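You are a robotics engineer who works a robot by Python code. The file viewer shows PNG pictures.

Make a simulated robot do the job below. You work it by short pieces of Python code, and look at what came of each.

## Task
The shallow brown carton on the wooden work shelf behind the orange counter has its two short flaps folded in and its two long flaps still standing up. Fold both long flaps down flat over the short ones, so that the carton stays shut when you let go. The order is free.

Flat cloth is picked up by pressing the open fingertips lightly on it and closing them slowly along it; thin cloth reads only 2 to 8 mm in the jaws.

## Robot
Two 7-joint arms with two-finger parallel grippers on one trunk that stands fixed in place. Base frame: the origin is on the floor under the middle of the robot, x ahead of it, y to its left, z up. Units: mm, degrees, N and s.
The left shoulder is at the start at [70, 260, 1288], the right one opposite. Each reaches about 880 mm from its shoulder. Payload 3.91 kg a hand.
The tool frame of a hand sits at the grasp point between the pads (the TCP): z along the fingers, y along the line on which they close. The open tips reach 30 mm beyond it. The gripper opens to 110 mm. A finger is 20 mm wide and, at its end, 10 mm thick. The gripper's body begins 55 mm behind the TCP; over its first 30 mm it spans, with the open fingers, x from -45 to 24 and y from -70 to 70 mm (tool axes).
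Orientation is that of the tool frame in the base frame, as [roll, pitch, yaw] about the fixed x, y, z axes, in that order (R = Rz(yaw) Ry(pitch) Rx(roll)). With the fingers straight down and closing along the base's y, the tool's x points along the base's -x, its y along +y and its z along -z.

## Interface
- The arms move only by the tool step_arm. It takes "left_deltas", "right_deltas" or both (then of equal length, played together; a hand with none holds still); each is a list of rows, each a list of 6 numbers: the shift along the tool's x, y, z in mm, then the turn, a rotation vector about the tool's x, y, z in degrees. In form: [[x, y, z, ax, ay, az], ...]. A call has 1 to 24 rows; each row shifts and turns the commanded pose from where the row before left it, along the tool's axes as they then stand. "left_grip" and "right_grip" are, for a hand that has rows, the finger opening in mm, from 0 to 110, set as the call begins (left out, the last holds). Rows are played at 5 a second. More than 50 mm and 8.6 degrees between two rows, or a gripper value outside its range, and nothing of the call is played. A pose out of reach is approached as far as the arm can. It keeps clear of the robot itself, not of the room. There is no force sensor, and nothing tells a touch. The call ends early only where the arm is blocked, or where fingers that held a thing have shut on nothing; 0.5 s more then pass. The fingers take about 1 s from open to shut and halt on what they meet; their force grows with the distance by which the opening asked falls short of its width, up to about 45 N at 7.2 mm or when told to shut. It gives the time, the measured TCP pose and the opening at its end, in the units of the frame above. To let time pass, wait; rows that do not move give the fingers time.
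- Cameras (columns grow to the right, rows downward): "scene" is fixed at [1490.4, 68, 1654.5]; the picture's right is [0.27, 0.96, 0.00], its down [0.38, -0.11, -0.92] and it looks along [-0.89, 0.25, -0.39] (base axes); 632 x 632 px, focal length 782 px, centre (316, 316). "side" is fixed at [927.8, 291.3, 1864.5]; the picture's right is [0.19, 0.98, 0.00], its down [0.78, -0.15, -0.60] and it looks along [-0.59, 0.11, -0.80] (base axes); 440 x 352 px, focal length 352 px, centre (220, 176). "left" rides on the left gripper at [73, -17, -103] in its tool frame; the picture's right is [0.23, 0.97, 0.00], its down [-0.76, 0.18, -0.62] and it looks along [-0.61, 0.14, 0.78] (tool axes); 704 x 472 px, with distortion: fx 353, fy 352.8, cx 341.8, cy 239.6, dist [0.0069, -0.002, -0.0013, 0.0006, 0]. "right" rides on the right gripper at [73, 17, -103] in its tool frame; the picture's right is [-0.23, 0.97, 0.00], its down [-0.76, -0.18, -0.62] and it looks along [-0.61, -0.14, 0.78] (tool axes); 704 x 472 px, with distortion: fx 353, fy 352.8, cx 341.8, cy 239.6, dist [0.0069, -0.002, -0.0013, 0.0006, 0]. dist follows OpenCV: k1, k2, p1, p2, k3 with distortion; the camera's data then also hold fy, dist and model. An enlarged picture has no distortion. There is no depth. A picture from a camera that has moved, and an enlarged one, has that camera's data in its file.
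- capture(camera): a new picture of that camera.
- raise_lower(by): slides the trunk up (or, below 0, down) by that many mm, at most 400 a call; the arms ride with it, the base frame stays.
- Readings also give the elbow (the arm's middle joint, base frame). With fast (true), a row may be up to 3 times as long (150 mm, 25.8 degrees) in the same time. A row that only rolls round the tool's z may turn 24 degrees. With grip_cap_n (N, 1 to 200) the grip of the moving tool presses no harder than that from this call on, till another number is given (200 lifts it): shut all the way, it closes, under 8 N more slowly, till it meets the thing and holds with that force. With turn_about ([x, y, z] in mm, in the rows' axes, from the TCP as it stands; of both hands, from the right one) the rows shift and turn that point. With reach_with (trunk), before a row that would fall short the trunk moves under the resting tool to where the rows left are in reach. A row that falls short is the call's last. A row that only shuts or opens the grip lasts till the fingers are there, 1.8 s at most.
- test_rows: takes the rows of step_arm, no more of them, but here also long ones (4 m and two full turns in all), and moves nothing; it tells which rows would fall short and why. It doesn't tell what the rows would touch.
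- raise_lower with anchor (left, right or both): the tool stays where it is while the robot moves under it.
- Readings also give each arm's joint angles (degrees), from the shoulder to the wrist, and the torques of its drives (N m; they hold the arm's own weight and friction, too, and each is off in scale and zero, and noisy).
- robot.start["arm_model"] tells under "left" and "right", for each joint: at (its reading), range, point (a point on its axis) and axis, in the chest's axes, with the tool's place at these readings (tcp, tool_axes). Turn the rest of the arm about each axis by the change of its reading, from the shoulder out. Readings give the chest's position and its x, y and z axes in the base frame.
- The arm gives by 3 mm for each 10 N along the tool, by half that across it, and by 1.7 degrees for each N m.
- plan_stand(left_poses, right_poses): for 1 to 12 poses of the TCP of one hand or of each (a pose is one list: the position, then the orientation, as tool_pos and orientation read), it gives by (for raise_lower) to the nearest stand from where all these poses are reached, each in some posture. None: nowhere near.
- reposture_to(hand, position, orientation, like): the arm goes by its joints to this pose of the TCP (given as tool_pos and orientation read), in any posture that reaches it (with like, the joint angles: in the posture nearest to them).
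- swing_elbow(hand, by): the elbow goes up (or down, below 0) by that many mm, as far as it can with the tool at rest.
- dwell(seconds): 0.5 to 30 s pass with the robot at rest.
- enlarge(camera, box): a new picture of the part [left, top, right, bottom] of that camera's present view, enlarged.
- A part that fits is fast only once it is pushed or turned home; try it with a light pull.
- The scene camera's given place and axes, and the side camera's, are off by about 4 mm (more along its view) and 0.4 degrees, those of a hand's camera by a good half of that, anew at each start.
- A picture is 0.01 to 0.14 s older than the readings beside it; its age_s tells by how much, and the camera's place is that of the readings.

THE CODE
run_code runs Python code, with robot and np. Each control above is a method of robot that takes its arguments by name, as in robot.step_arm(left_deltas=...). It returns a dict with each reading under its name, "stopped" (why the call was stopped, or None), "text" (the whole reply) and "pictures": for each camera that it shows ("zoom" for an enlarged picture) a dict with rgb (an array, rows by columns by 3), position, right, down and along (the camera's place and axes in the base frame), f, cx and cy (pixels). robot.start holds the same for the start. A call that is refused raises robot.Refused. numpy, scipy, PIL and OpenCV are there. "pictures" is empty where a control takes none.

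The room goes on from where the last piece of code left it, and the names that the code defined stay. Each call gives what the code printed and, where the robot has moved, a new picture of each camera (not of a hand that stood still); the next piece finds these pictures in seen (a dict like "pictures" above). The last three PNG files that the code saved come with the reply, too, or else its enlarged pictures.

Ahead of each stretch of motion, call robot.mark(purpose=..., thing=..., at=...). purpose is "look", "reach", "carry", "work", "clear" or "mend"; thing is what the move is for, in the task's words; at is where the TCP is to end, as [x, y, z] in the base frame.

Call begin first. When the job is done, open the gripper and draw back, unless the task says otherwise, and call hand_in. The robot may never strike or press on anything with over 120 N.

Request:
begin()

```text
The code runs in /workdir/runs/start0.
t: 0.0
left_tool_pos: [372.0, 511.4, 1251.2]
left_orientation: [-180.0, 0.0, -180.0]
left_gripper_width: 110.2
left_joint angles: [-4.7, 134.3, 4.5, 113.2, -67.4, 39.0, 125.1]
left_joint torques: [10.74, 20.45, 6.51, -4.09, -0.22, -0.03, 0.15]
left_elbow: [123.5, 528.3, 1547.6]
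right_tool_pos: [385.9, 3.3, 1265.1]
right_orientation: [180.0, 0.0, 179.9]
right_gripper_width: 110.1
right_joint angles: [136.7, 2.3, -98.7, 107.5, -66.9, 42.0, -159.5]
right_joint torques: [16.15, 5.57, 6.21, -4.32, 0.2, -0.09, 0.05]
right_elbow: [334.5, -243.7, 1559.8]
trunk travel left (down, up): [-798.0, 142.0]
chest position: [-0.5, -0.1, 1287.1]
chest axes: [[1.0, 0.0, -0.0001], [0.0, 1.0, -0.0002], [0.0001, 0.0002, 1.0]]
at 0 s; pictures: scene, right, left, side
```

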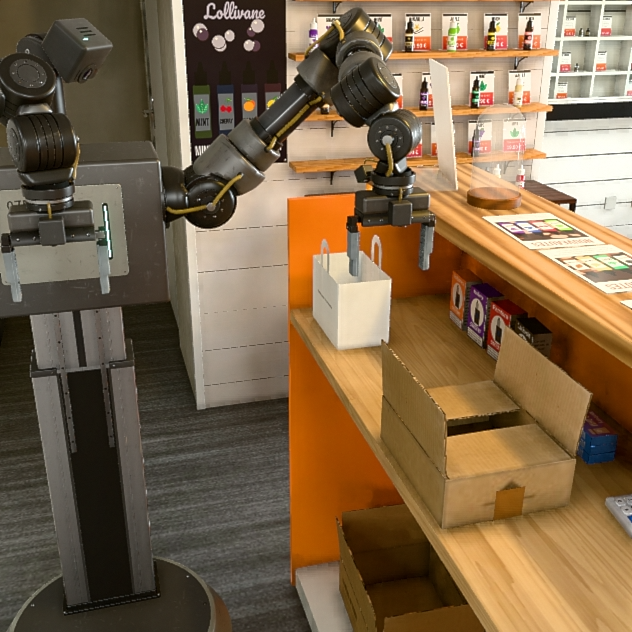

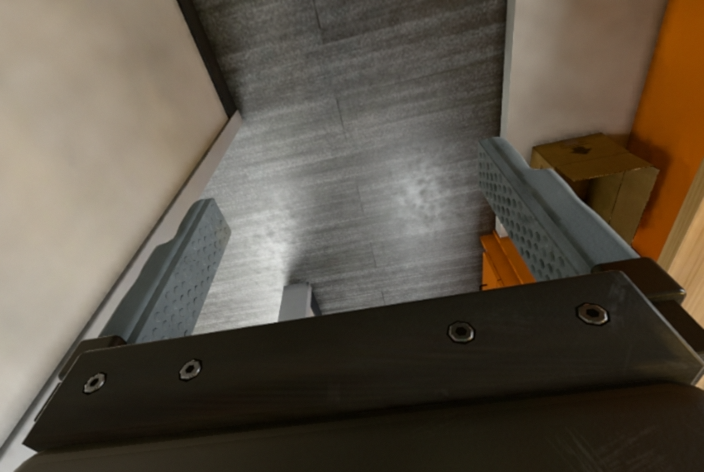

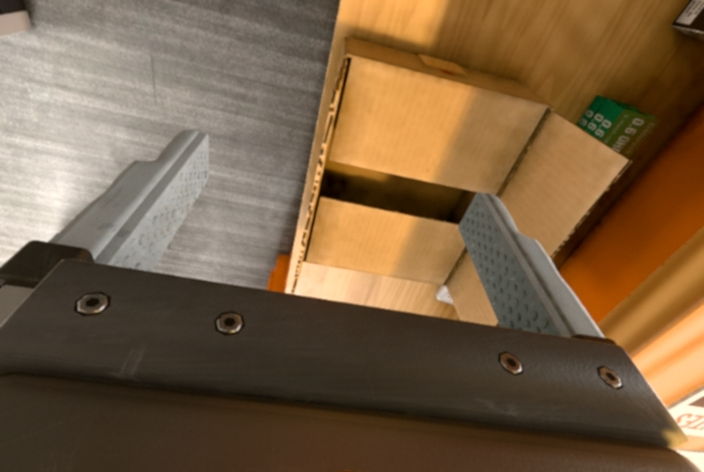

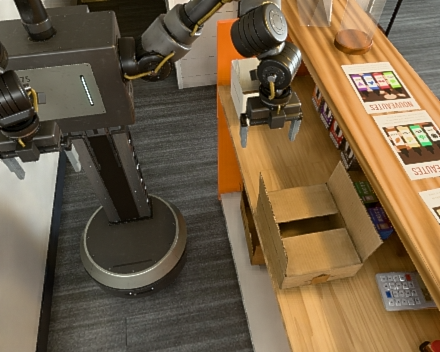

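```python
from PIL import Image
import json
S=robot.start
print(S.keys())
print(S['arm_model'])
for k,p in S['pictures'].items():
    print(k,{a:b for a,b in p.items() if a!='rgb'})
z1=robot.enlarge(camera='scene',box=[370,310,610,550])
z2=robot.enlarge(camera='side',box=[240,150,400,310])
for z in (z1,z2):
    print({a:b for a,b in z['pictures']['zoom'].items() if a!='rgb'}, z['pictures']['zoom']['rgb'].shape)
```

```text
dict_keys(['stopped', 'text', 't', 'left_tool_pos', 'left_orientation', 'left_gripper_width', 'left_joint angles', 'left_joint torques', 'left_elbow', 'right_tool_pos', 'right_orientation', 'right_gripper_width', 'right_joint angles', 'right_joint torques', 'right_elbow', 'trunk travel left (down, up)', 'chest position', 'chest axes', 'pictures', 'arm_model'])
{'left': {'at': [-4.7, 134.31, 4.52, 113.23, -67.42, 39.04, 125.08], 'range': [[-66.0, 170.0], [-23.0, 147.0], [-147.0, 147.0], [2.0, 144.0], [-84.0, 84.0], [-115.0, 115.0], [-172.0, 172.0]], 'point': [[69.8, 187.5, 0.1], [69.8, 259.9, 0.1], [76.3, 341.1, 79.2], [122.4, 528.9, 262.8], [343.9, 471.4, 213.2], [372.0, 511.3, 153.0], [372.0, 511.3, 98.0]], 'axis': [[0.0, -1.0, -0.0002], [0.9967, 0.0, -0.0817], [-0.0571, -0.7155, -0.6963], [0.0202, 0.6965, -0.7173], [-0.4461, -0.6358, -0.6299], [-0.8184, 0.5746, -0.0004], [-0.0004, 0.0002, 1.0]], 'slides': [False, False, False, False, False, False, False], 'tcp': [372.0, 511.3, -37.0], 'tool_axes': [[-1.0, 0.0, -0.0004], [0.0, 1.0, -0.0002], [0.0004, -0.0002, -1.0]]}, 'right': {'at': [136.66, 2.27, -98.75, 107.54, -66.88, 42.04, -159.53], 'range': [[-66.0, 170.0], [-23.0, 147.0], [-147.0, 147.0], [2.0, 144.0], [-84.0, 84.0], [-115.0, 115.0], [-172.0, 172.0]], 'point': [[69.8, -188.1, 0.0], [69.8, -260.4, 0.0], [147.7, -265.0, 82.5], [333.6, -244.9, 272.7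], [337.6, -15.5, 225.9], [386.3, 2.7, 168.4], [386.3, 2.7, 113.4]], 'axis': [[0.0, -1.0, -0.0002], [0.7274, 0.0002, -0.6862], [0.6857, -0.0398, 0.7268], [-0.7148, 0.1518, 0.6826], [0.6952, 0.2598, 0.6702], [-0.3502, 0.9367, 0.0002], [0.0007, 0.0005, -1.0]], 'slides': [False, False, False, False, False, False, False], 'tcp': [386.4, 2.8, -21.6], 'tool_axes': [[-1.0, -0.0006, -0.0007], [-0.0006, 1.0, 0.0005], [0.0007, 0.0005, -1.0]]}}
scene {'position': array([1490.4,   68. , 1654.5]), 'right': array([0.27  , 0.9629, 0.    ]), 'down': array([ 0.3761, -0.1055, -0.9206]), 'along': array([-0.8864,  0.2486, -0.3906]), 'f': 782.5, 'cx': 316.0, 'cy': 316.0, 'age_s': 0.033}
right {'position': array([ 314.1,   18.8, 1369.4]), 'right': array([ 2.270e-01,  9.739e-01, -7.000e-04]), 'down': array([ 0.7616, -0.177 ,  0.6235]), 'along': array([ 0.6071, -0.142 , -0.7818]), 'f': 353.0, 'cx': 341.8, 'cy': 239.6, 'fy': 352.8, 'dist': array([ 0.0069, -0.002 , -0.0013,  0.0006,  0.    ]), 'model': 'radial', 'age_s': 0.041}
left {'position': array([ 298. ,  495.1, 1352.5]), 'right': array([-0.228 ,  0.9736, -0.0012]), 'down': array([0.7623, 0.1793, 0.6219]), 'along': array([ 0.6057,  0.1409, -0.7831]), 'f': 353.0, 'cx': 341.8, 'cy': 239.6, 'fy': 352.8, 'dist': array([ 0.0069, -0.002 , -0.0013,  0.0006,  0.    ]), 'model': 'radial', 'age_s': 0.039}
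side {'position': array([ 927.8,  291.3, 1864.5]), 'right': array([0.1857, 0.9826, 0.    ]), 'down': array([ 0.7826, -0.1479, -0.6048]), 'along': array([-0.5942,  0.1123, -0.7964]), 'f': 352.2, 'cx': 220.0, 'cy': 176.0, 'age_s': 0.024}
{'position': array([1490.4,   68. , 1654.5]), 'right': array([0.27  , 0.9629, 0.    ]), 'down': array([ 0.3761, -0.1055, -0.9206]), 'along': array([-0.8864,  0.2486, -0.3906]), 'f': 2060.7, 'cx': -142.2, 'cy': 15.8, 'age_s': 0.033} (632, 632, 3)
{'position': array([ 927.8,  291.3, 1864.5]), 'right': array([0.1857, 0.9826, 0.    ]), 'down': array([ 0.7826, -0.1479, -0.6048]), 'along': array([-0.5942,  0.1123, -0.7964]), 'f': 774.9, 'cx': -0.0, 'cy': 57.2, 'age_s': 0.024} (352, 440, 3)
at 0 s; pictures: 002_zoom.png, 003_zoom.png
```

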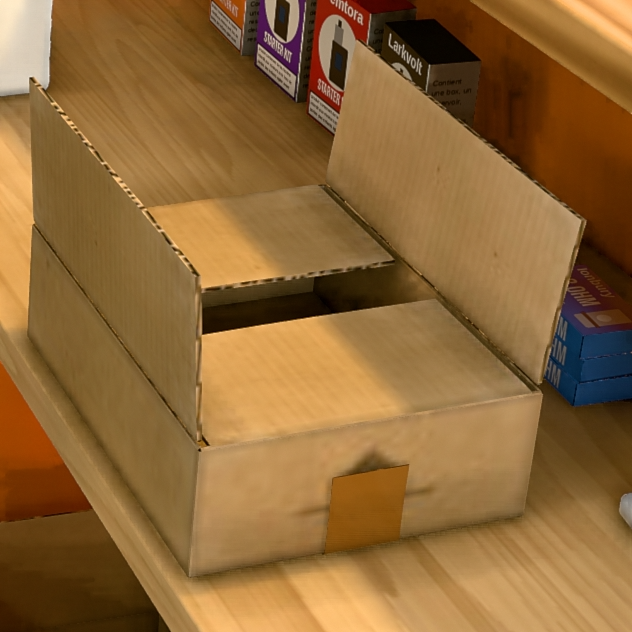

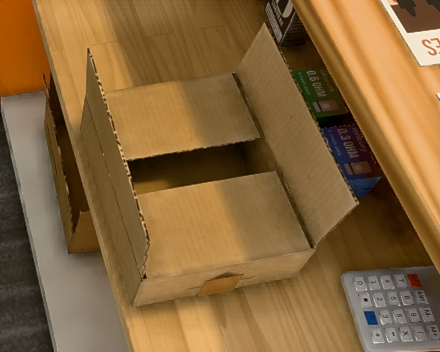

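```python
import cv2
Z1=z1['pictures']['zoom'];Z2=z2['pictures']['zoom']
def ray(p,uv):
    u,v=uv
    if 'dist' in p and p['dist'] is not None:
        K=np.array([[p['f'],0,p['cx']],[0,p.get('fy',p['f']),p['cy']],[0,0,1]])
        x,y=cv2.undistortPoints(np.array([[[u,v]]],float),K,np.array(p['dist']))[0,0]
    else:
        x=(u-p['cx'])/p['f'];y=(v-p['cy'])/p['f']
    d=p['along']+x*p['right']+y*p['down']
    return np.array(p['position']),d/np.linalg.norm(d)
def tri(*obs):
    A=np.zeros((3,3));b=np.zeros(3);rs=[]
    for p,uv in obs:
        o,d=ray(p,uv);M=np.eye(3)-np.outer(d,d);A+=M;b+=M@o;rs.append((o,M))
    X=np.linalg.solve(A,b)
    return X.round(1),[round(float(np.linalg.norm(M@(X-o))),1) for o,M in rs]
def proj(p,X):
    d=np.array(X,float)-p['position'];z=d@p['along']
    return np.array([p['cx']+p['f']*(d@p['right'])/z,p['cy']+p['f']*(d@p['down'])/z])
def onz(p,uv,z):
    o,d=ray(p,uv);return (o+d*(z-o[2])/d[2]).round(1)
L0=S['pictures']['left']
pts={'A top xmin':((32,78),(88,48)),'A top xmax':((198,275),(149,240)),'A hinge xmax':((201,447),(141,280)),'A bot xmax':((190,575),(134,306)),
'B top xmin':((357,41),(265,23)),'B top xmax':((585,220),(358,202)),'B hinge xmax':((541,388),(313,248)),'B hinge xmin':((326,183),(235,73)),'B bot xmax':((524,514),(297,275)),
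'short1 tip B':((395,261),(259,137)),'short2 tip B':((436,299),(276,171))}
for k,(a,b) in pts.items():
    X,e=tri((Z1,a),(Z2,b));print(k,X,e,proj(L0,X).round())
z3=robot.enlarge(camera='left',box=[270,20,660,330])
z4=robot.enlarge(camera='scene',box=[270,130,632,492])
z5=robot.enlarge(camera='side',box=[200,0,440,200])
```

```text
A top xmin [ 361.8  505.7 1099.6] [4.6, 4.6] [336.  81.]
A top xmax [ 622.1  503.8 1100.4] [4.4, 4.4] [284. 322.]
A hinge xmax [624.8 511.3 991.9] [3.8, 3.8] [299. 260.]
A bot xmax [624.5 513.1 904.6] [5.9, 5.9] [306. 223.]
B top xmin [ 365.6  736.6 1100.9] [5.8, 5.8] [627. 160.]
B top xmax [ 621.7  739.6 1099.5] [4.7, 4.7] [477. 349.]
B hinge xmax [625.9 723.1 993.9] [3.6, 3.6] [444. 286.]
B hinge xmin [365.4 723.7 995.4] [5.3, 5.3] [550. 110.]
B bot xmax [624.4 729.3 904. ] [6.6, 6.6] [435. 247.]
short1 tip B [466.8 719.8 990.5] [4.7, 4.7] [495. 192.]
short2 tip B [519.1 719.8 992.5] [5.6, 5.6] [475. 228.]
at 0 s; pictures: 004_zoom.png, 005_zoom.png, 006_zoom.png
```

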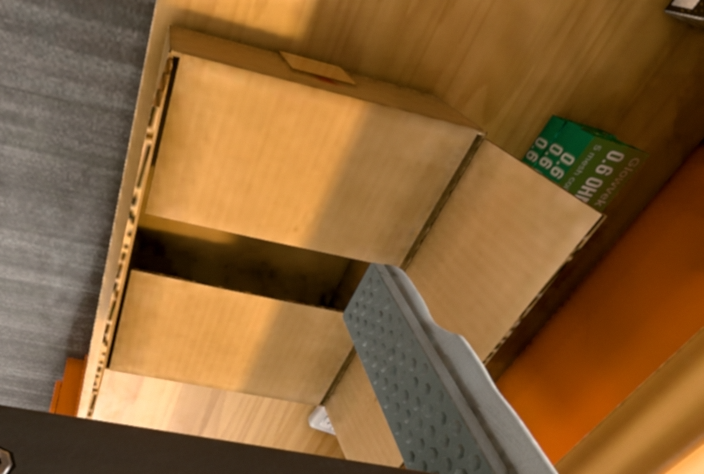

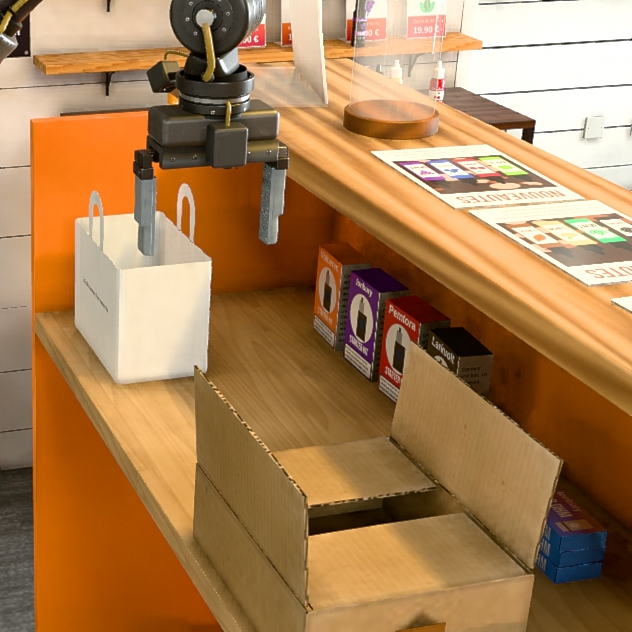

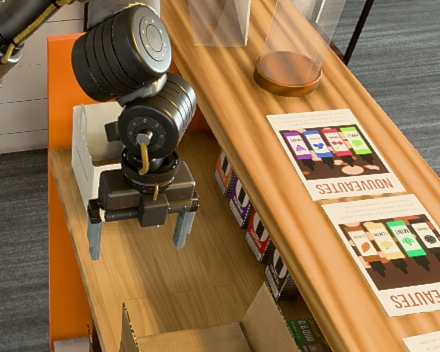

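```python
Z3=z3['pictures']['zoom'];Z4=z4['pictures']['zoom'];Z5=z5['pictures']['zoom']
print('poster',tri((Z4,(371,151)),(Z5,(267,115))),tri((Z4,(478,145)),(Z5,(333,109))),tri((Z4,(455,208)),(Z5,(312,200))))
print('shelf corner',tri((Z4,(35,314)),(Z5,(49,151))))
print('panel top',tri((Z4,(31,120)),(Z5,(48,37))))
print('B top xmin',tri((Z1,(357,41)),(Z2,(265,23)),(Z3,(603,215))))
print('B hinge xmin',tri((Z1,(326,183)),(Z2,(235,73)),(Z3,(483,135))))
print('A top xmin',tri((Z1,(32,78)),(Z2,(88,48)),(Z3,(168,59))))
print('A top xmin',tri((Z1,(32,78)),(Z3,(168,59))),tri((Z2,(88,48)),(Z3,(168,59))))
print('B top',tri((Z1,(357,41)),(Z3,(603,215))),tri((Z2,(265,23)),(Z3,(603,215))))
print('B h',tri((Z1,(326,183)),(Z3,(483,135))),tri((Z2,(235,73)),(Z3,(483,135))))
for s in (-1,1):
    X=[372,511.4+s*60,1221.2]
    print(proj(Z4,X),proj(Z5,X),proj(L0,X))
z6=robot.enlarge(camera='scene',box=[335,180,445,290])
z7=robot.enlarge(camera='side',box=[225,85,315,157])
z8=robot.enlarge(camera='scene',box=[0,195,120,315])
```

```text
poster (array([ 106.1,  812. , 1223.1]), [6.1, 6.1]) (array([ 107.7,  941.9, 1219.6]), [1.4, 1.4]) (array([ 315.3,  799.2, 1221. ]), [4.7, 4.7])
shelf corner (array([-271.2,  501.6,  900.7]), [6.9, 6.9])
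panel top (array([-288.8,  504.1, 1180.7]), [7.0, 7.0])
B top xmin (array([ 366.3,  736.4, 1101.7]), [6.1, 5.5, 0.7])
B hinge xmin (array([365. , 723.9, 995. ]), [5.3, 5.4, 0.2])
A top xmin (array([ 351.1,  509.1, 1091.3]), [4.8, 6.4, 2.1])
A top xmin (array([ 348.3,  507.2, 1093.7]), [1.1, 1.1]) (array([ 351.3,  511.5, 1084. ]), [2.9, 2.9])
B top (array([ 365.4,  732.4, 1102.7]), [2.9, 2.9]) (array([ 367. ,  741.8, 1099.3]), [1.5, 1.5])
B h (array([364.1, 720.4, 996. ]), [2.2, 2.2]) (array([365.4, 728.5, 991.5]), [2.2, 2.2])
[153.40984051 257.05633023] [ 91.77225653 259.67836393] [193.94705196 157.06518166]
[274.49219394 245.1735837 ] [174.79913729 247.8635766 ] [470.10480872 213.82664415]
at 0 s; pictures: 007_zoom.png, 008_zoom.png, 009_zoom.png
```

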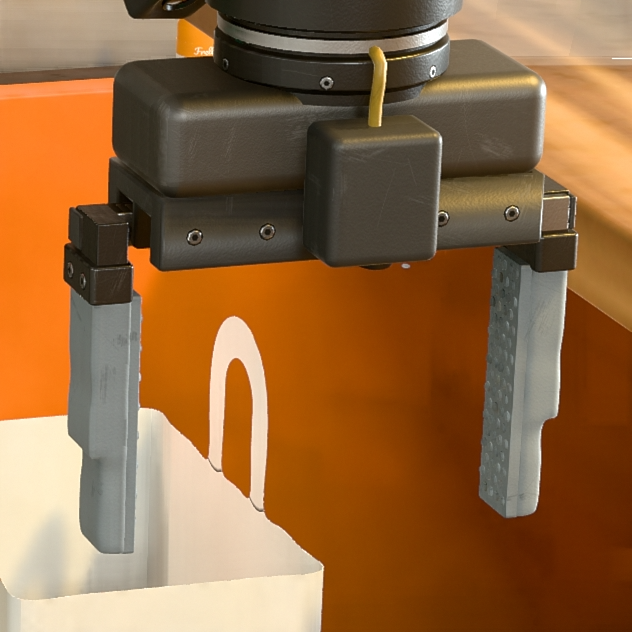

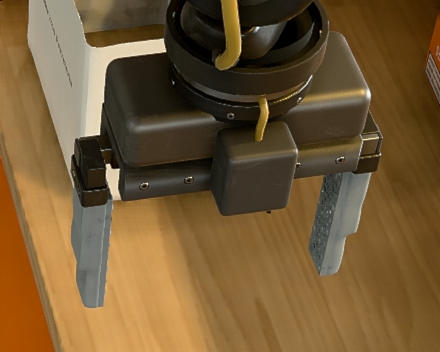

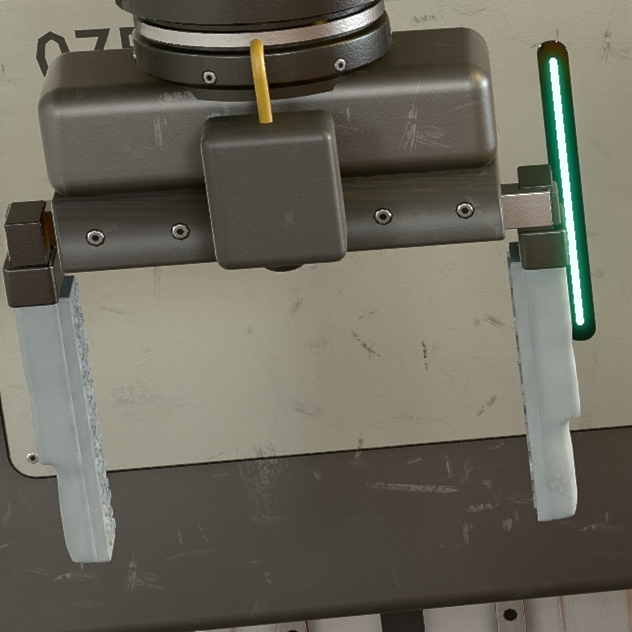

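```python
Z6=z6['pictures']['zoom'];Z7=z7['pictures']['zoom'];Z8=z8['pictures']['zoom']
for s in (-1,1):
    X=[382,511.4+s*55,1221.2]
    print(proj(Z6,X),proj(Z7,X),proj(Z8,[395.9,3.3+s*55,1235.1]))
from scipy.optimize import least_squares
from scipy.spatial.transform import Rotation as Rot
def corr(p,c):
    q=dict(p);R=Rot.from_rotvec(np.radians(c[3:6])).as_matrix()
    q['position']=p['position']+c[:3]
    for k in('right','down','along'):q[k]=R@p[k]
    return q
known=[(Z6,0,[382,456.4,1221.2],(133,552)),(Z6,0,[382,566.4,1221.2],(504,517)),(Z7,1,[382,456.4,1221.2],(104,306)),(Z7,1,[382,566.4,1221.2],(319,276)),(Z8,0,[395.9,-51.7,1235.1],(111,561)),(Z8,0,[395.9,58.3,1235.1],(538,521))]
ties=[[(Z1,0,a),(Z2,1,b)] for a,b in pts.values()]
names=list(pts)
ties[4].append((Z3,2,(603,215)));ties[7].append((Z3,2,(483,135)))
ties+= [[(Z4,0,(371,151)),(Z5,1,(267,115))],[(Z4,0,(35,314)),(Z5,1,(49,151))],[(Z4,0,(31,120)),(Z5,1,(48,37))]]
names+=['poster','shelf','panel']
X0=np.array([tri(*[(p,uv) for p,i,uv in t])[0] for t in ties])
def res(v):
    C=v[:18].reshape(3,6);X=v[18:].reshape(-1,3);r=[]
    for p,i,P,uv in known: r+=list((proj(corr(p,C[i]),P)-uv)/p['f']*np.linalg.norm(P-p['position'])/1.0)
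    for t,P in zip(ties,X):
        for p,i,uv in t:r+=list((proj(corr(p,C[i]),P)-uv)/p['f']*np.linalg.norm(P-p['position'])/1.5)
    for i,s in enumerate((1,1,.6)):r+=list(C[i,:3]/(4*s))+list(C[i,3:]/(.4*s))
    return r
sol=least_squares(res,np.r_[np.zeros(18),X0.ravel()])
CC=sol.x[:18].reshape(3,6);print(CC.round(2),sol.cost)
for n,X in zip(names,sol.x[18:].reshape(-1,3)):print(n,X.round(1))
# counter edge: rays in y-z
for p,i,uv in [(Z5,1,(160,0)),(Z5,1,(240,170)),(Z5,1,(325,345)),(Z2,1,(293,0)),(Z2,1,(440,270)),(Z4,0,(290,178)),(Z4,0,(632,418)),(Z3,2,(704,325)),(Z3,2,(560,462))]:
    o,d=ray(corr(p,CC[i]),uv);print(i,uv,[ (o+d*(z-o[2])/d[2]).round() for z in (1180,1200,1220)])
```

```text
[159.92977359 569.0799552 ] [ 98.17305507 319.06221372] [131.13015806 589.10191258]
[527.47394458 532.72944993] [310.9720093  288.56104786] [553.95879244 547.99903766]
[[ 3.85 -0.18  0.27  0.32 -0.31 -0.12]
 [ 1.98 -1.27 -2.48 -0.   -0.21  0.27]
 [ 1.65 -0.87 -1.09 -0.05 -0.08 -0.08]] 8.90076919947853
A top xmin [ 368.5  505.9 1096.7]
A top xmax [ 627.7  504.8 1097.7]
A hinge xmax [630.8 512.6 989.1]
A bot xmax [631.  514.8 901.8]
B top xmin [ 369.6  738.6 1097. ]
B top xmax [ 625.9  741.6 1096. ]
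B hinge xmax [630.6 725.4 990.2]
B hinge xmin [368.5 725.9 989.4]
B bot xmax [629.8 731.8 900.6]
short1 tip B [471.8 721.4 986.7]
short2 tip B [524.1 721.6 988.8]
poster [ 110.   812.4 1218.4]
shelf [-257.8  500.4  898. ]
panel [-274.4  501.7 1177.5]
1 (160, 0) [array([-376.,  772., 1180.]), array([-338.,  758., 1200.]), array([-299.,  744., 1220.])]
1 (240, 170) [array([ 195.,  742., 1180.]), array([ 216.,  729., 1200.]), array([ 238.,  715., 1220.])]
1 (325, 345) [array([ 547.,  727., 1180.]), array([ 558.,  714., 1200.]), array([ 569.,  701., 1220.])]
1 (293, 0) [array([ 404.,  735., 1180.]), array([ 419.,  722., 1200.]), array([ 435.,  709., 1220.])]
1 (440, 270) [array([ 736.,  735., 1180.]), array([ 742.,  722., 1200.]), array([ 748.,  709., 1220.])]
0 (290, 178) [array([  69.,  731., 1180.]), array([ 129.,  703., 1200.]), array([ 189.,  675., 1220.])]
0 (632, 418) [array([ 712.,  731., 1180.]), array([ 745.,  703., 1200.]), array([ 778.,  675., 1220.])]
2 (704, 325) [array([ 379.,  733., 1180.]), array([ 369.,  705., 1200.]), array([ 360.,  677., 1220.])]
2 (560, 462) [array([ 466.,  734., 1180.]), array([ 447.,  706., 1200.]), array([ 427.,  678., 1220.])]
at 0 s; pictures: none, as the robot has not moved
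```

```python
R0=np.diag([-1.,1,-1])
def RT(th): return Rot.from_euler('x',th,degrees=True).as_matrix()@R0   # fingers lean to +y
print(RT(45)[:,2],RT(45)[:,1])
cmd={'p':np.array(S['left_tool_pos'],float),'R':Rot.from_euler('xyz',S['left_orientation'],degrees=True).as_matrix()}
def mkrows(poses):
    p,R=cmd['p'],cmd['R'];rows=[]
    for q,Q in poses:
        rows.append([float(v) for v in np.r_[R.T@(np.array(q)-p),Rot.from_matrix(R.T@Q).as_rotvec(degrees=True)].round(3)]);p,R=np.array(q,float),Q
    return rows
def show(r):
    for k in('stopped','t','left_tool_pos','left_orientation','left_gripper_width','left_joint angles','left_joint torques','left_elbow','chest position'):print(k,r.get(k))
def go(poses,**kw):
    r=robot.step_arm(left_deltas=mkrows(poses),**kw)
    cmd['p'],cmd['R']=np.array(poses[-1][0],float),poses[-1][1];show(r);return r
XM=498
def tipB(y,z,th,w):
    R=RT(th);return (np.array([XM,y,z])-R@np.array([0,w/2,30]),R)
seq=[([XM,482,1117],R0),([XM,560,1085],R0),([XM,590,1020],R0),([XM,590,1070],RT(10)),tipB(740,1110,45,90),tipB(768,1080,45,90),tipB(720,1080,32,90),tipB(672,1059,16,90),tipB(639,991,0,40)]
for n in (3,6,9):
    t=robot.test_rows(left_deltas=mkrows(seq[:n]));print(t)
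```

```text
[ 0.          0.70710678 -0.70710678] [0.         0.70710678 0.70710678]
{'stopped': None, 'text': 'every row is in reach', 'every row is in reach': '', 'pictures': {}}
{'stopped': None, 'text': 'every row is in reach', 'every row is in reach': '', 'pictures': {}}
{'stopped': None, 'text': 'every row is in reach', 'every row is in reach': '', 'pictures': {}}
at 0 s; pictures: scene, side
```

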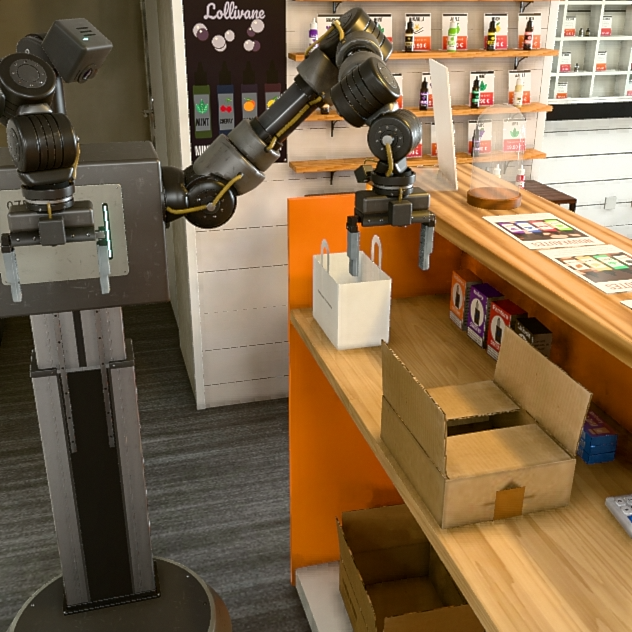

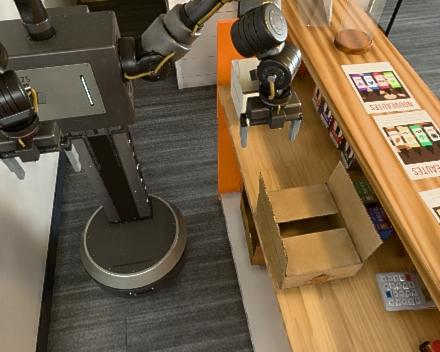

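```python
def ease(n): 
    s=np.arange(1,n+1)/n;return s*s*(3-2*s)
p0=cmd['p'].copy();p2=np.array([XM,482,1113.]);p1=np.array([470,474,1200.])
robot.mark(purpose='reach',thing='near long flap of the carton',at=p2.tolist())
r=go([((1-s)**2*p0+2*s*(1-s)*p1+s*s*p2,R0) for s in ease(10)],left_grip=0)
za=robot.enlarge(camera='scene',box=[370,310,610,550])
```

```text
stopped None
t 2.5
left_tool_pos [498.8, 482.0, 1113.3]
left_orientation [-179.9, 0.0, -179.9]
left_gripper_width 0.3
left_joint angles [-41.1, 135.7, 19.9, 99.0, -54.2, 27.7, 132.7]
left_joint torques [20.22, 13.61, 6.14, -3.08, -0.12, -0.18, 0.17]
left_elbow [276.2, 517.8, 1479.9]
chest position [-0.4, -0.5, 1286.8]
at 2 s; pictures: scene, left, side, 015_zoom.png
```

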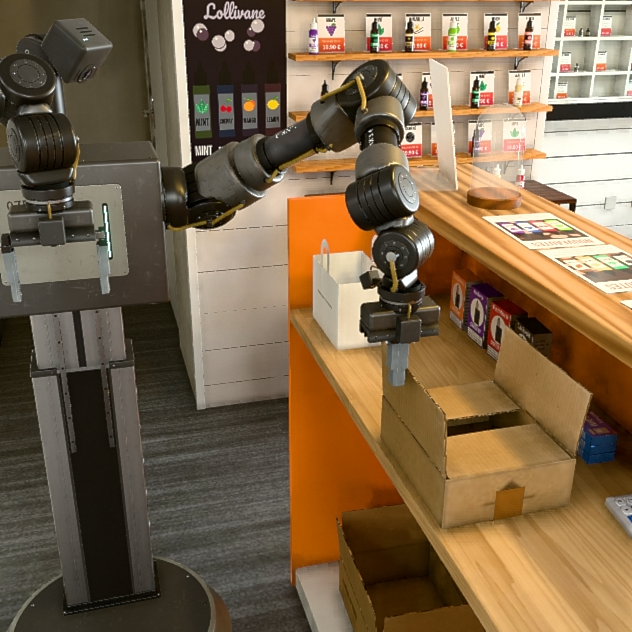

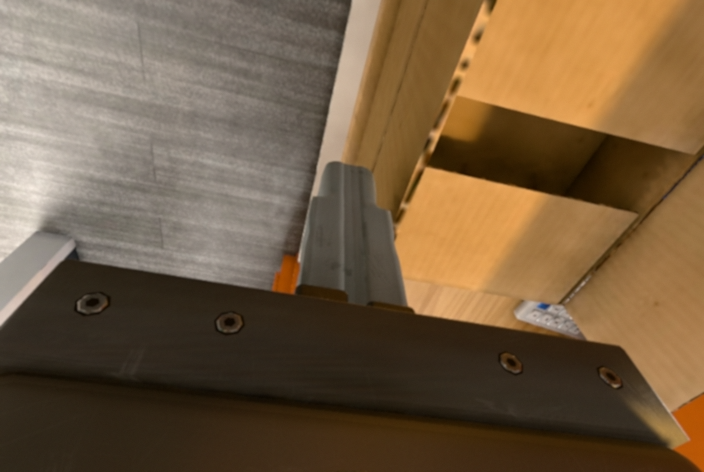

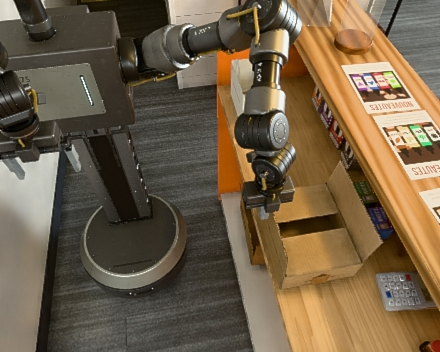

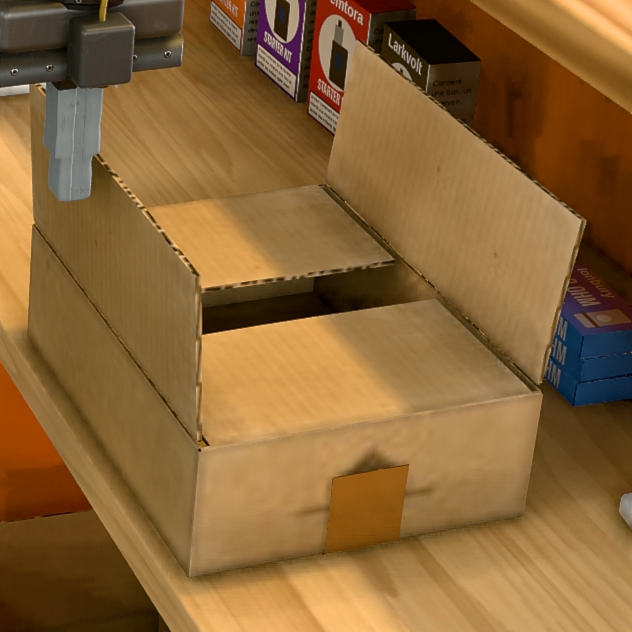

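```python
def arcA(phi,r):
    a=np.radians(phi)
    return ([XM,513+r*np.sin(a)-2*np.cos(a)-9,990+r*np.cos(a)+2*np.sin(a)+30],R0)
robot.mark(purpose='work',thing='near long flap of the carton',at=[XM,590,1022])
r=go([arcA(p,rr) for p,rr in [(-8,95),(-2,94),(5,93),(12,91.5),(20,90)]])
za=robot.enlarge(camera='scene',box=[370,310,610,550])
```

```text
stopped None
t 4.0
left_tool_pos [498.6, 532.9, 1104.5]
left_orientation [-179.9, 0.0, -179.9]
left_gripper_width 0.3
left_joint angles [-41.3, 133.3, 15.6, 92.7, -53.9, 29.5, 124.5]
left_joint torques [19.66, 16.1, 6.48, -3.22, -0.17, -0.15, 0.2]
left_elbow [267.9, 532.1, 1467.4]
chest position [-0.4, 0.1, 1286.8]
at 4 s; pictures: scene, left, side, 018_zoom.png
```

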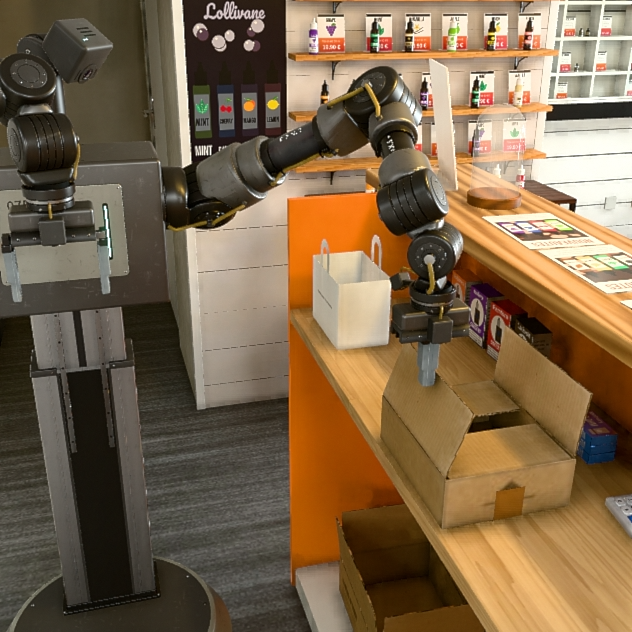

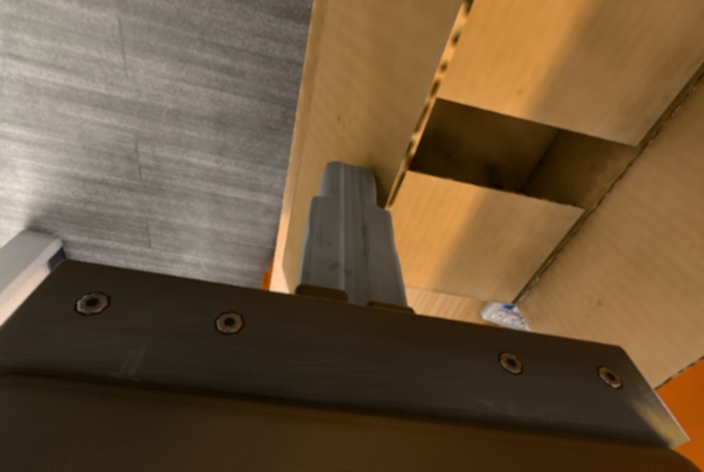

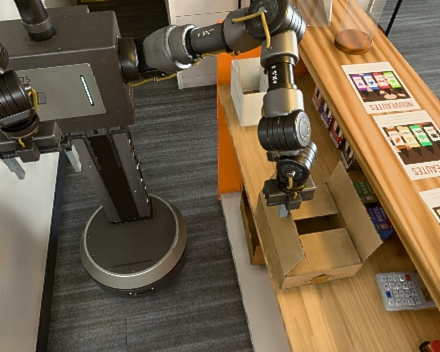

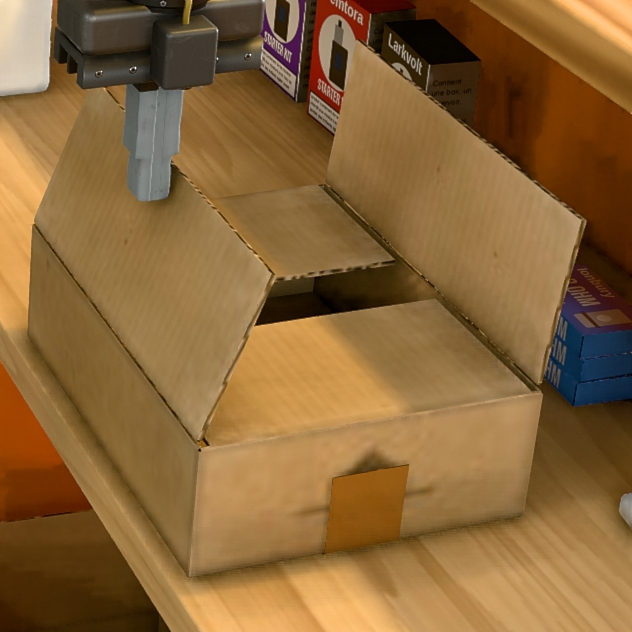

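```python
r=go([arcA(p,rr) for p,rr in [(27,89),(37,88),(48,87),(59,86),(69,86),(78,86),(84,86),(88,86),(90,86)]])
za=robot.enlarge(camera='scene',box=[370,310,610,550])
zb=robot.enlarge(camera='scene',box=[430,410,550,530])
```

```text
stopped None
t 6.3
left_tool_pos [498.5, 588.8, 1022.7]
left_orientation [179.9, 0.1, -179.9]
left_gripper_width 0.3
left_joint angles [-53.5, 129.6, 14.1, 82.6, -46.1, 27.4, 118.0]
left_joint torques [17.8, 12.51, 4.44, -2.04, -0.29, 0.08, 0.13]
left_elbow [283.5, 548.4, 1406.8]
chest position [-1.4, -0.3, 1288.7]
at 6 s; pictures: scene, left, side, 021_zoom.png, 022_zoom.png
```

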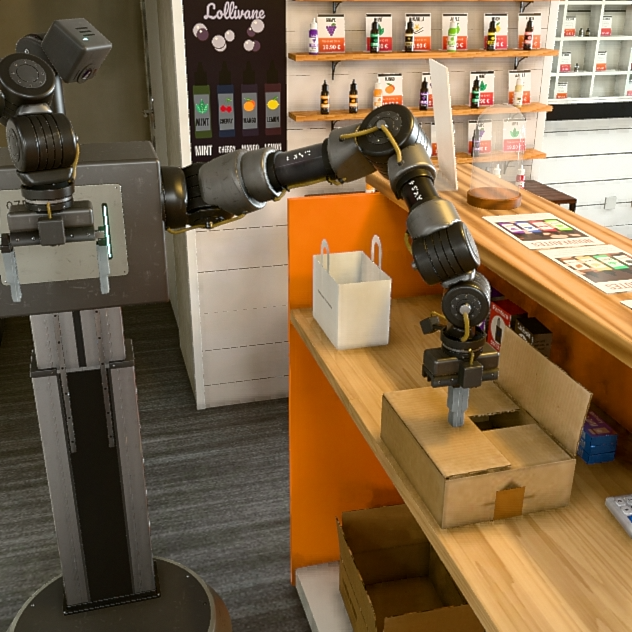

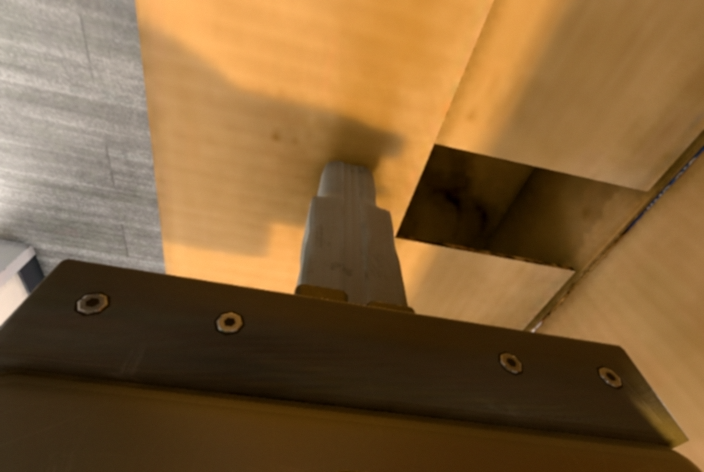

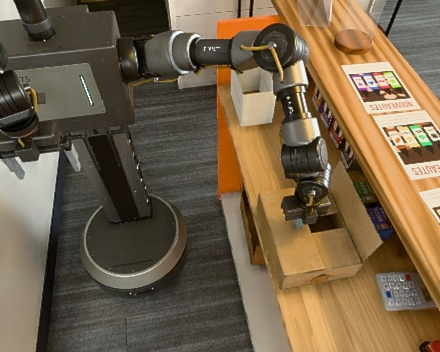

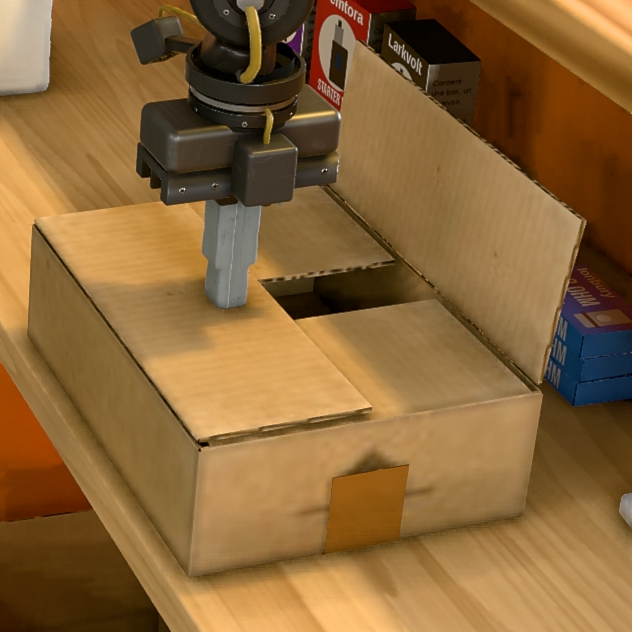

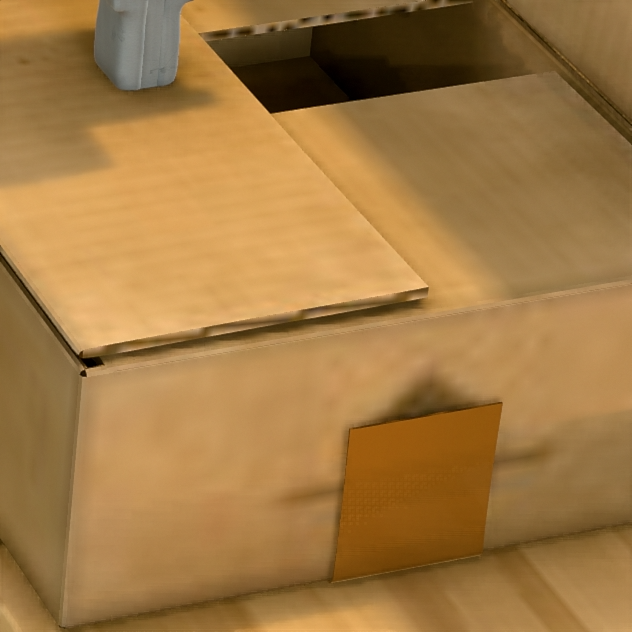

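```python
robot.mark(purpose='work',thing='near long flap of the carton',at=[XM,590,1019])
r=go([([XM,590,1020.5],R0),([XM,590,1019],R0)])
zb=robot.enlarge(camera='scene',box=[430,410,550,530])
```

```text
stopped None
t 6.8
left_tool_pos [498.5, 588.8, 1022.7]
left_orientation [179.8, 0.1, -179.9]
left_gripper_width 0.3
left_joint angles [-53.6, 129.5, 14.2, 82.6, -46.0, 27.3, 118.0]
left_joint torques [14.45, 11.84, 4.29, -1.41, 0.0, 0.19, 0.16]
left_elbow [283.5, 548.4, 1406.8]
chest position [-1.9, -0.6, 1288.7]
at 7 s; pictures: scene, side, 025_zoom.png
```

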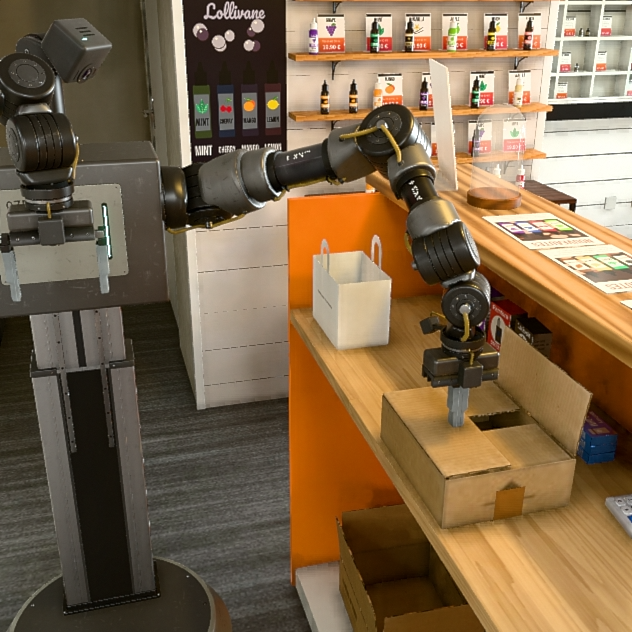

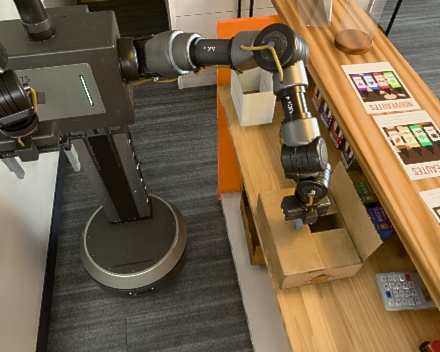

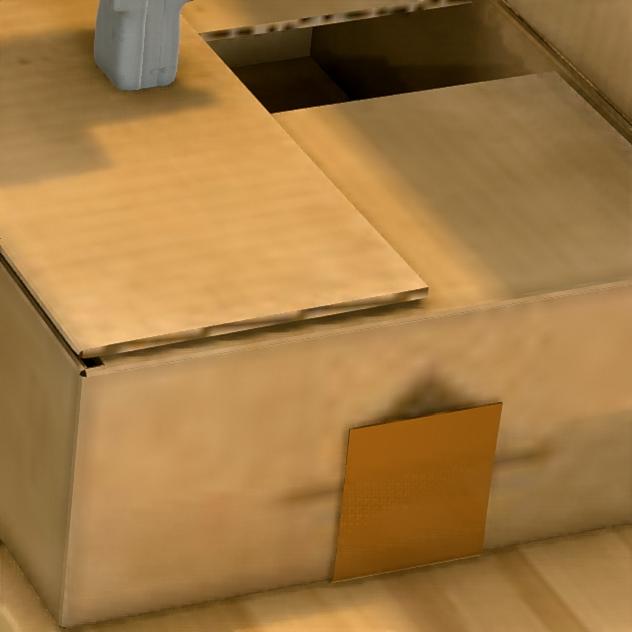

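```python
robot.mark(purpose='reach',thing='far long flap of the carton',at=tipB(768,1080,45,90)[0].round().tolist())
r=go([([XM,590,1027],R0),([XM,593,1043],RT(3)),([XM,601,1060],RT(8)),([XM,611,1072],RT(13))])
za=robot.enlarge(camera='scene',box=[370,310,610,550])
zb=robot.enlarge(camera='scene',box=[430,410,550,530])
```

```text
stopped None
t 8.1
left_tool_pos [499.4, 611.8, 1070.0]
left_orientation [166.9, 0.0, -180.0]
left_gripper_width 0.3
left_joint angles [-47.3, 134.3, 10.5, 86.7, -52.7, 19.4, 119.8]
left_joint torques [20.84, 15.0, 5.26, -3.58, -0.39, -0.33, 0.15]
left_elbow [289.0, 528.3, 1450.2]
chest position [0.2, -0.7, 1287.4]
at 8 s; pictures: scene, left, side, 028_zoom.png, 029_zoom.png
```

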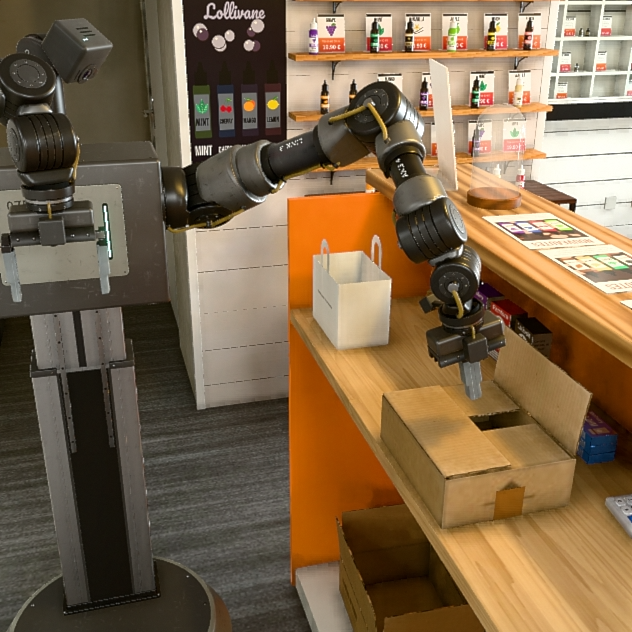

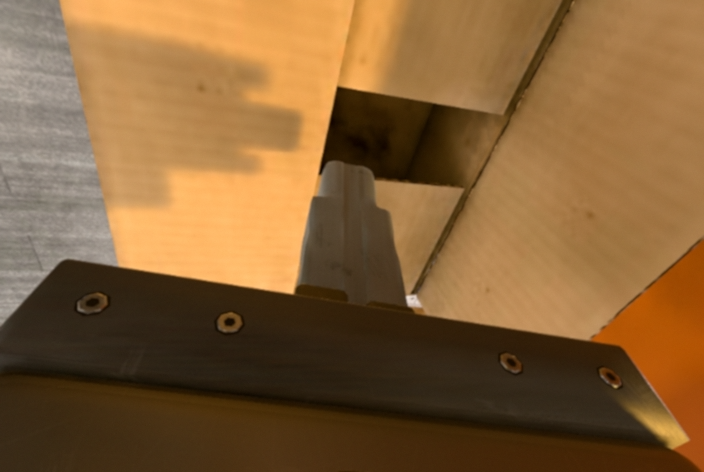

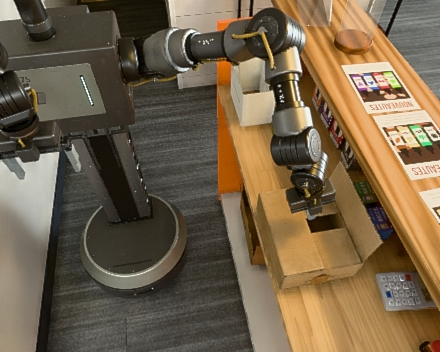

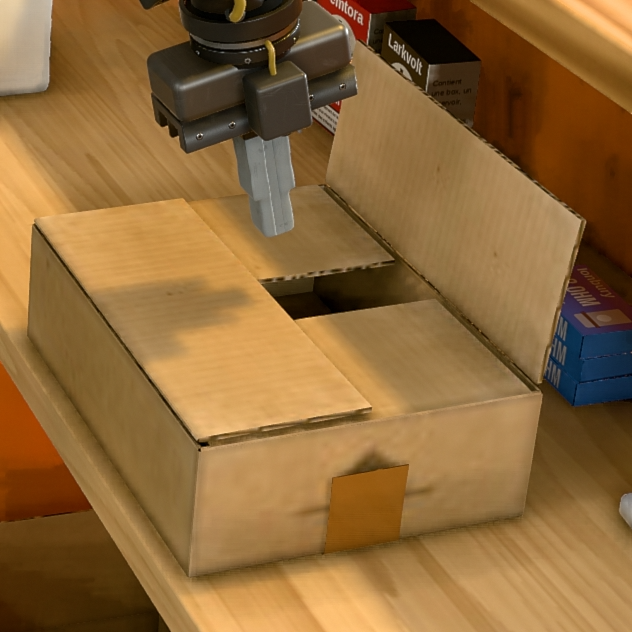

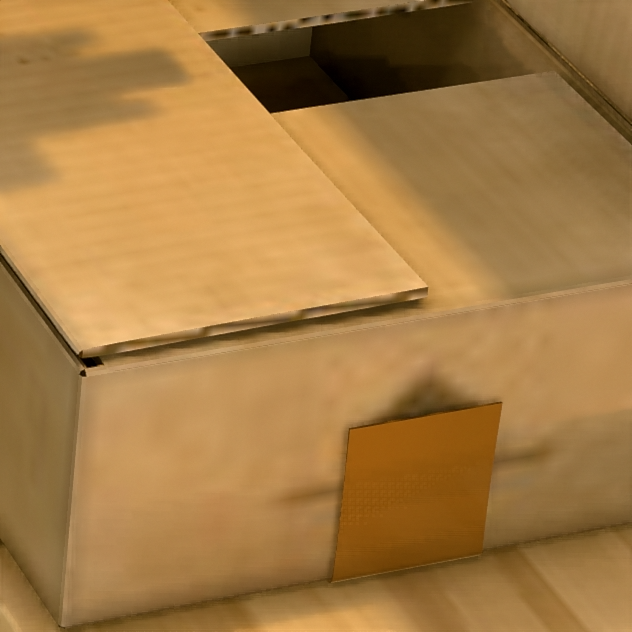

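```python
Lc=seen['left']
print(onz(Lc,(702,239),1097),onz(Lc,(594,337),1097),onz(Lc,(572,3),990),onz(Lc,(418,293),990))
Lcc=corr(Lc,CC[2]);print(onz(Lcc,(702,239),1097),onz(Lcc,(594,337),1097),onz(Lcc,(572,3),990),onz(Lcc,(418,293),990))
def boxes(w): 
    h=w/2
    return [(h,h+10,0,30),(h,h+15,-55,0),(h,h+18,-80,-40),(-h-10,-h,0,30),(-h-18,-h,-80,0),(-64,64,-118,-55),(-50,50,-240,-118)]
def clear(pose,w,pt):
    p,R=pose;d=R.T@(np.array([XM,*pt])-np.array(p));y,z=d[1],d[2]
    return min(np.hypot(max(a-y,0,y-b),max(c-z,0,z-e)) for a,b,c,e in boxes(w))
pathB=[([XM,617,1078],RT(17)),([XM,628,1087],RT(23)),([XM,642,1096],RT(30)),([XM,657,1102],RT(37)),([XM,673,1104],RT(42.5)),tipB(742,1109,45,90),tipB(754,1096,45,90),tipB(764,1085,45,90),tipB(768,1080,45,90)]
for q in pathB: print(np.round(q[0]),round(clear(q,90,(732,1167))),round(clear(q,90,(732,1218))),round(clear(q,90,(741,1097))))
print(robot.test_rows(left_deltas=mkrows(pathB))['text'])
```

```text
[ 476.8  745.4 1097. ] [ 540.4  746.5 1097. ] [417.7 728.5 990. ] [628.7 729.8 990. ]
[ 477.9  741.5 1097. ] [ 540.5  742.7 1097. ] [419.8 726.4 990. ] [629.7 727.6 990. ]
[ 498  617 1078] 72 87 67
[ 498  628 1087] 64 83 53
[ 498  642 1096] 53 75 36
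[ 498  657 1102] 39 66 26
[ 498  673 1104] 26 58 21
[ 498.  689. 1098.] 19 51 12
[ 498.  701. 1085.] 17 52 8
[ 498.  711. 1074.] 17 52 8
[ 498.  715. 1069.] 17 53 7
every row is in reach
at 8 s; pictures: scene, side
```

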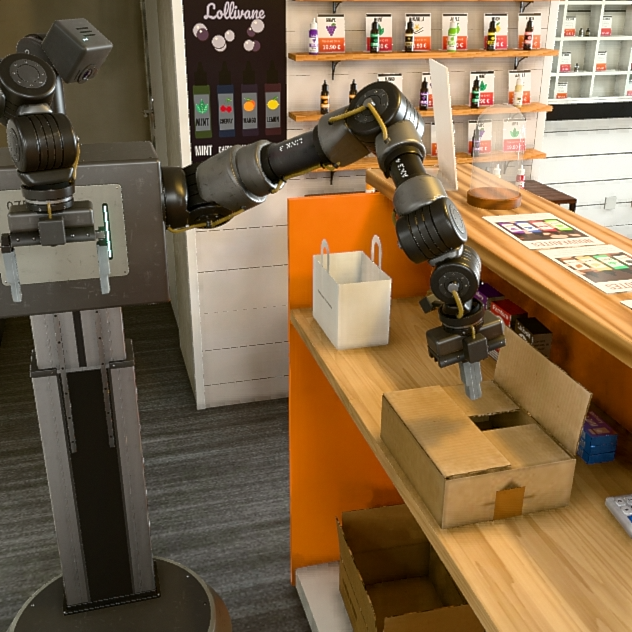

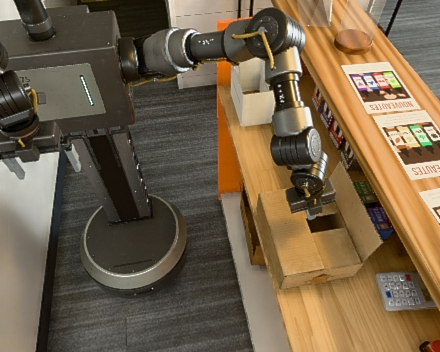

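```python
pathB=pathB[:5]+[tipB(743,1110,45,90),tipB(756,1097,45,90),tipB(765,1086,45,90),tipB(769,1081,45,90)]
robot.mark(purpose='reach',thing='far long flap of the carton',at=pathB[-1][0].round().tolist())
r=go(pathB,left_grip=90)
za=robot.enlarge(camera='scene',box=[390,250,630,490])
```

```text
stopped None
t 10.3
left_tool_pos [498.6, 715.9, 1068.4]
left_orientation [135.1, 0.2, -180.0]
left_gripper_width 89.2
left_joint angles [-58.1, 135.4, 12.3, 80.4, -62.5, -8.9, 119.8]
left_joint torques [21.79, 11.9, 3.33, -4.02, -0.95, -0.76, 0.08]
left_elbow [318.2, 521.5, 1406.2]
chest position [0.2, -0.5, 1287.7]
at 10 s; pictures: scene, left, side, 034_zoom.png
```

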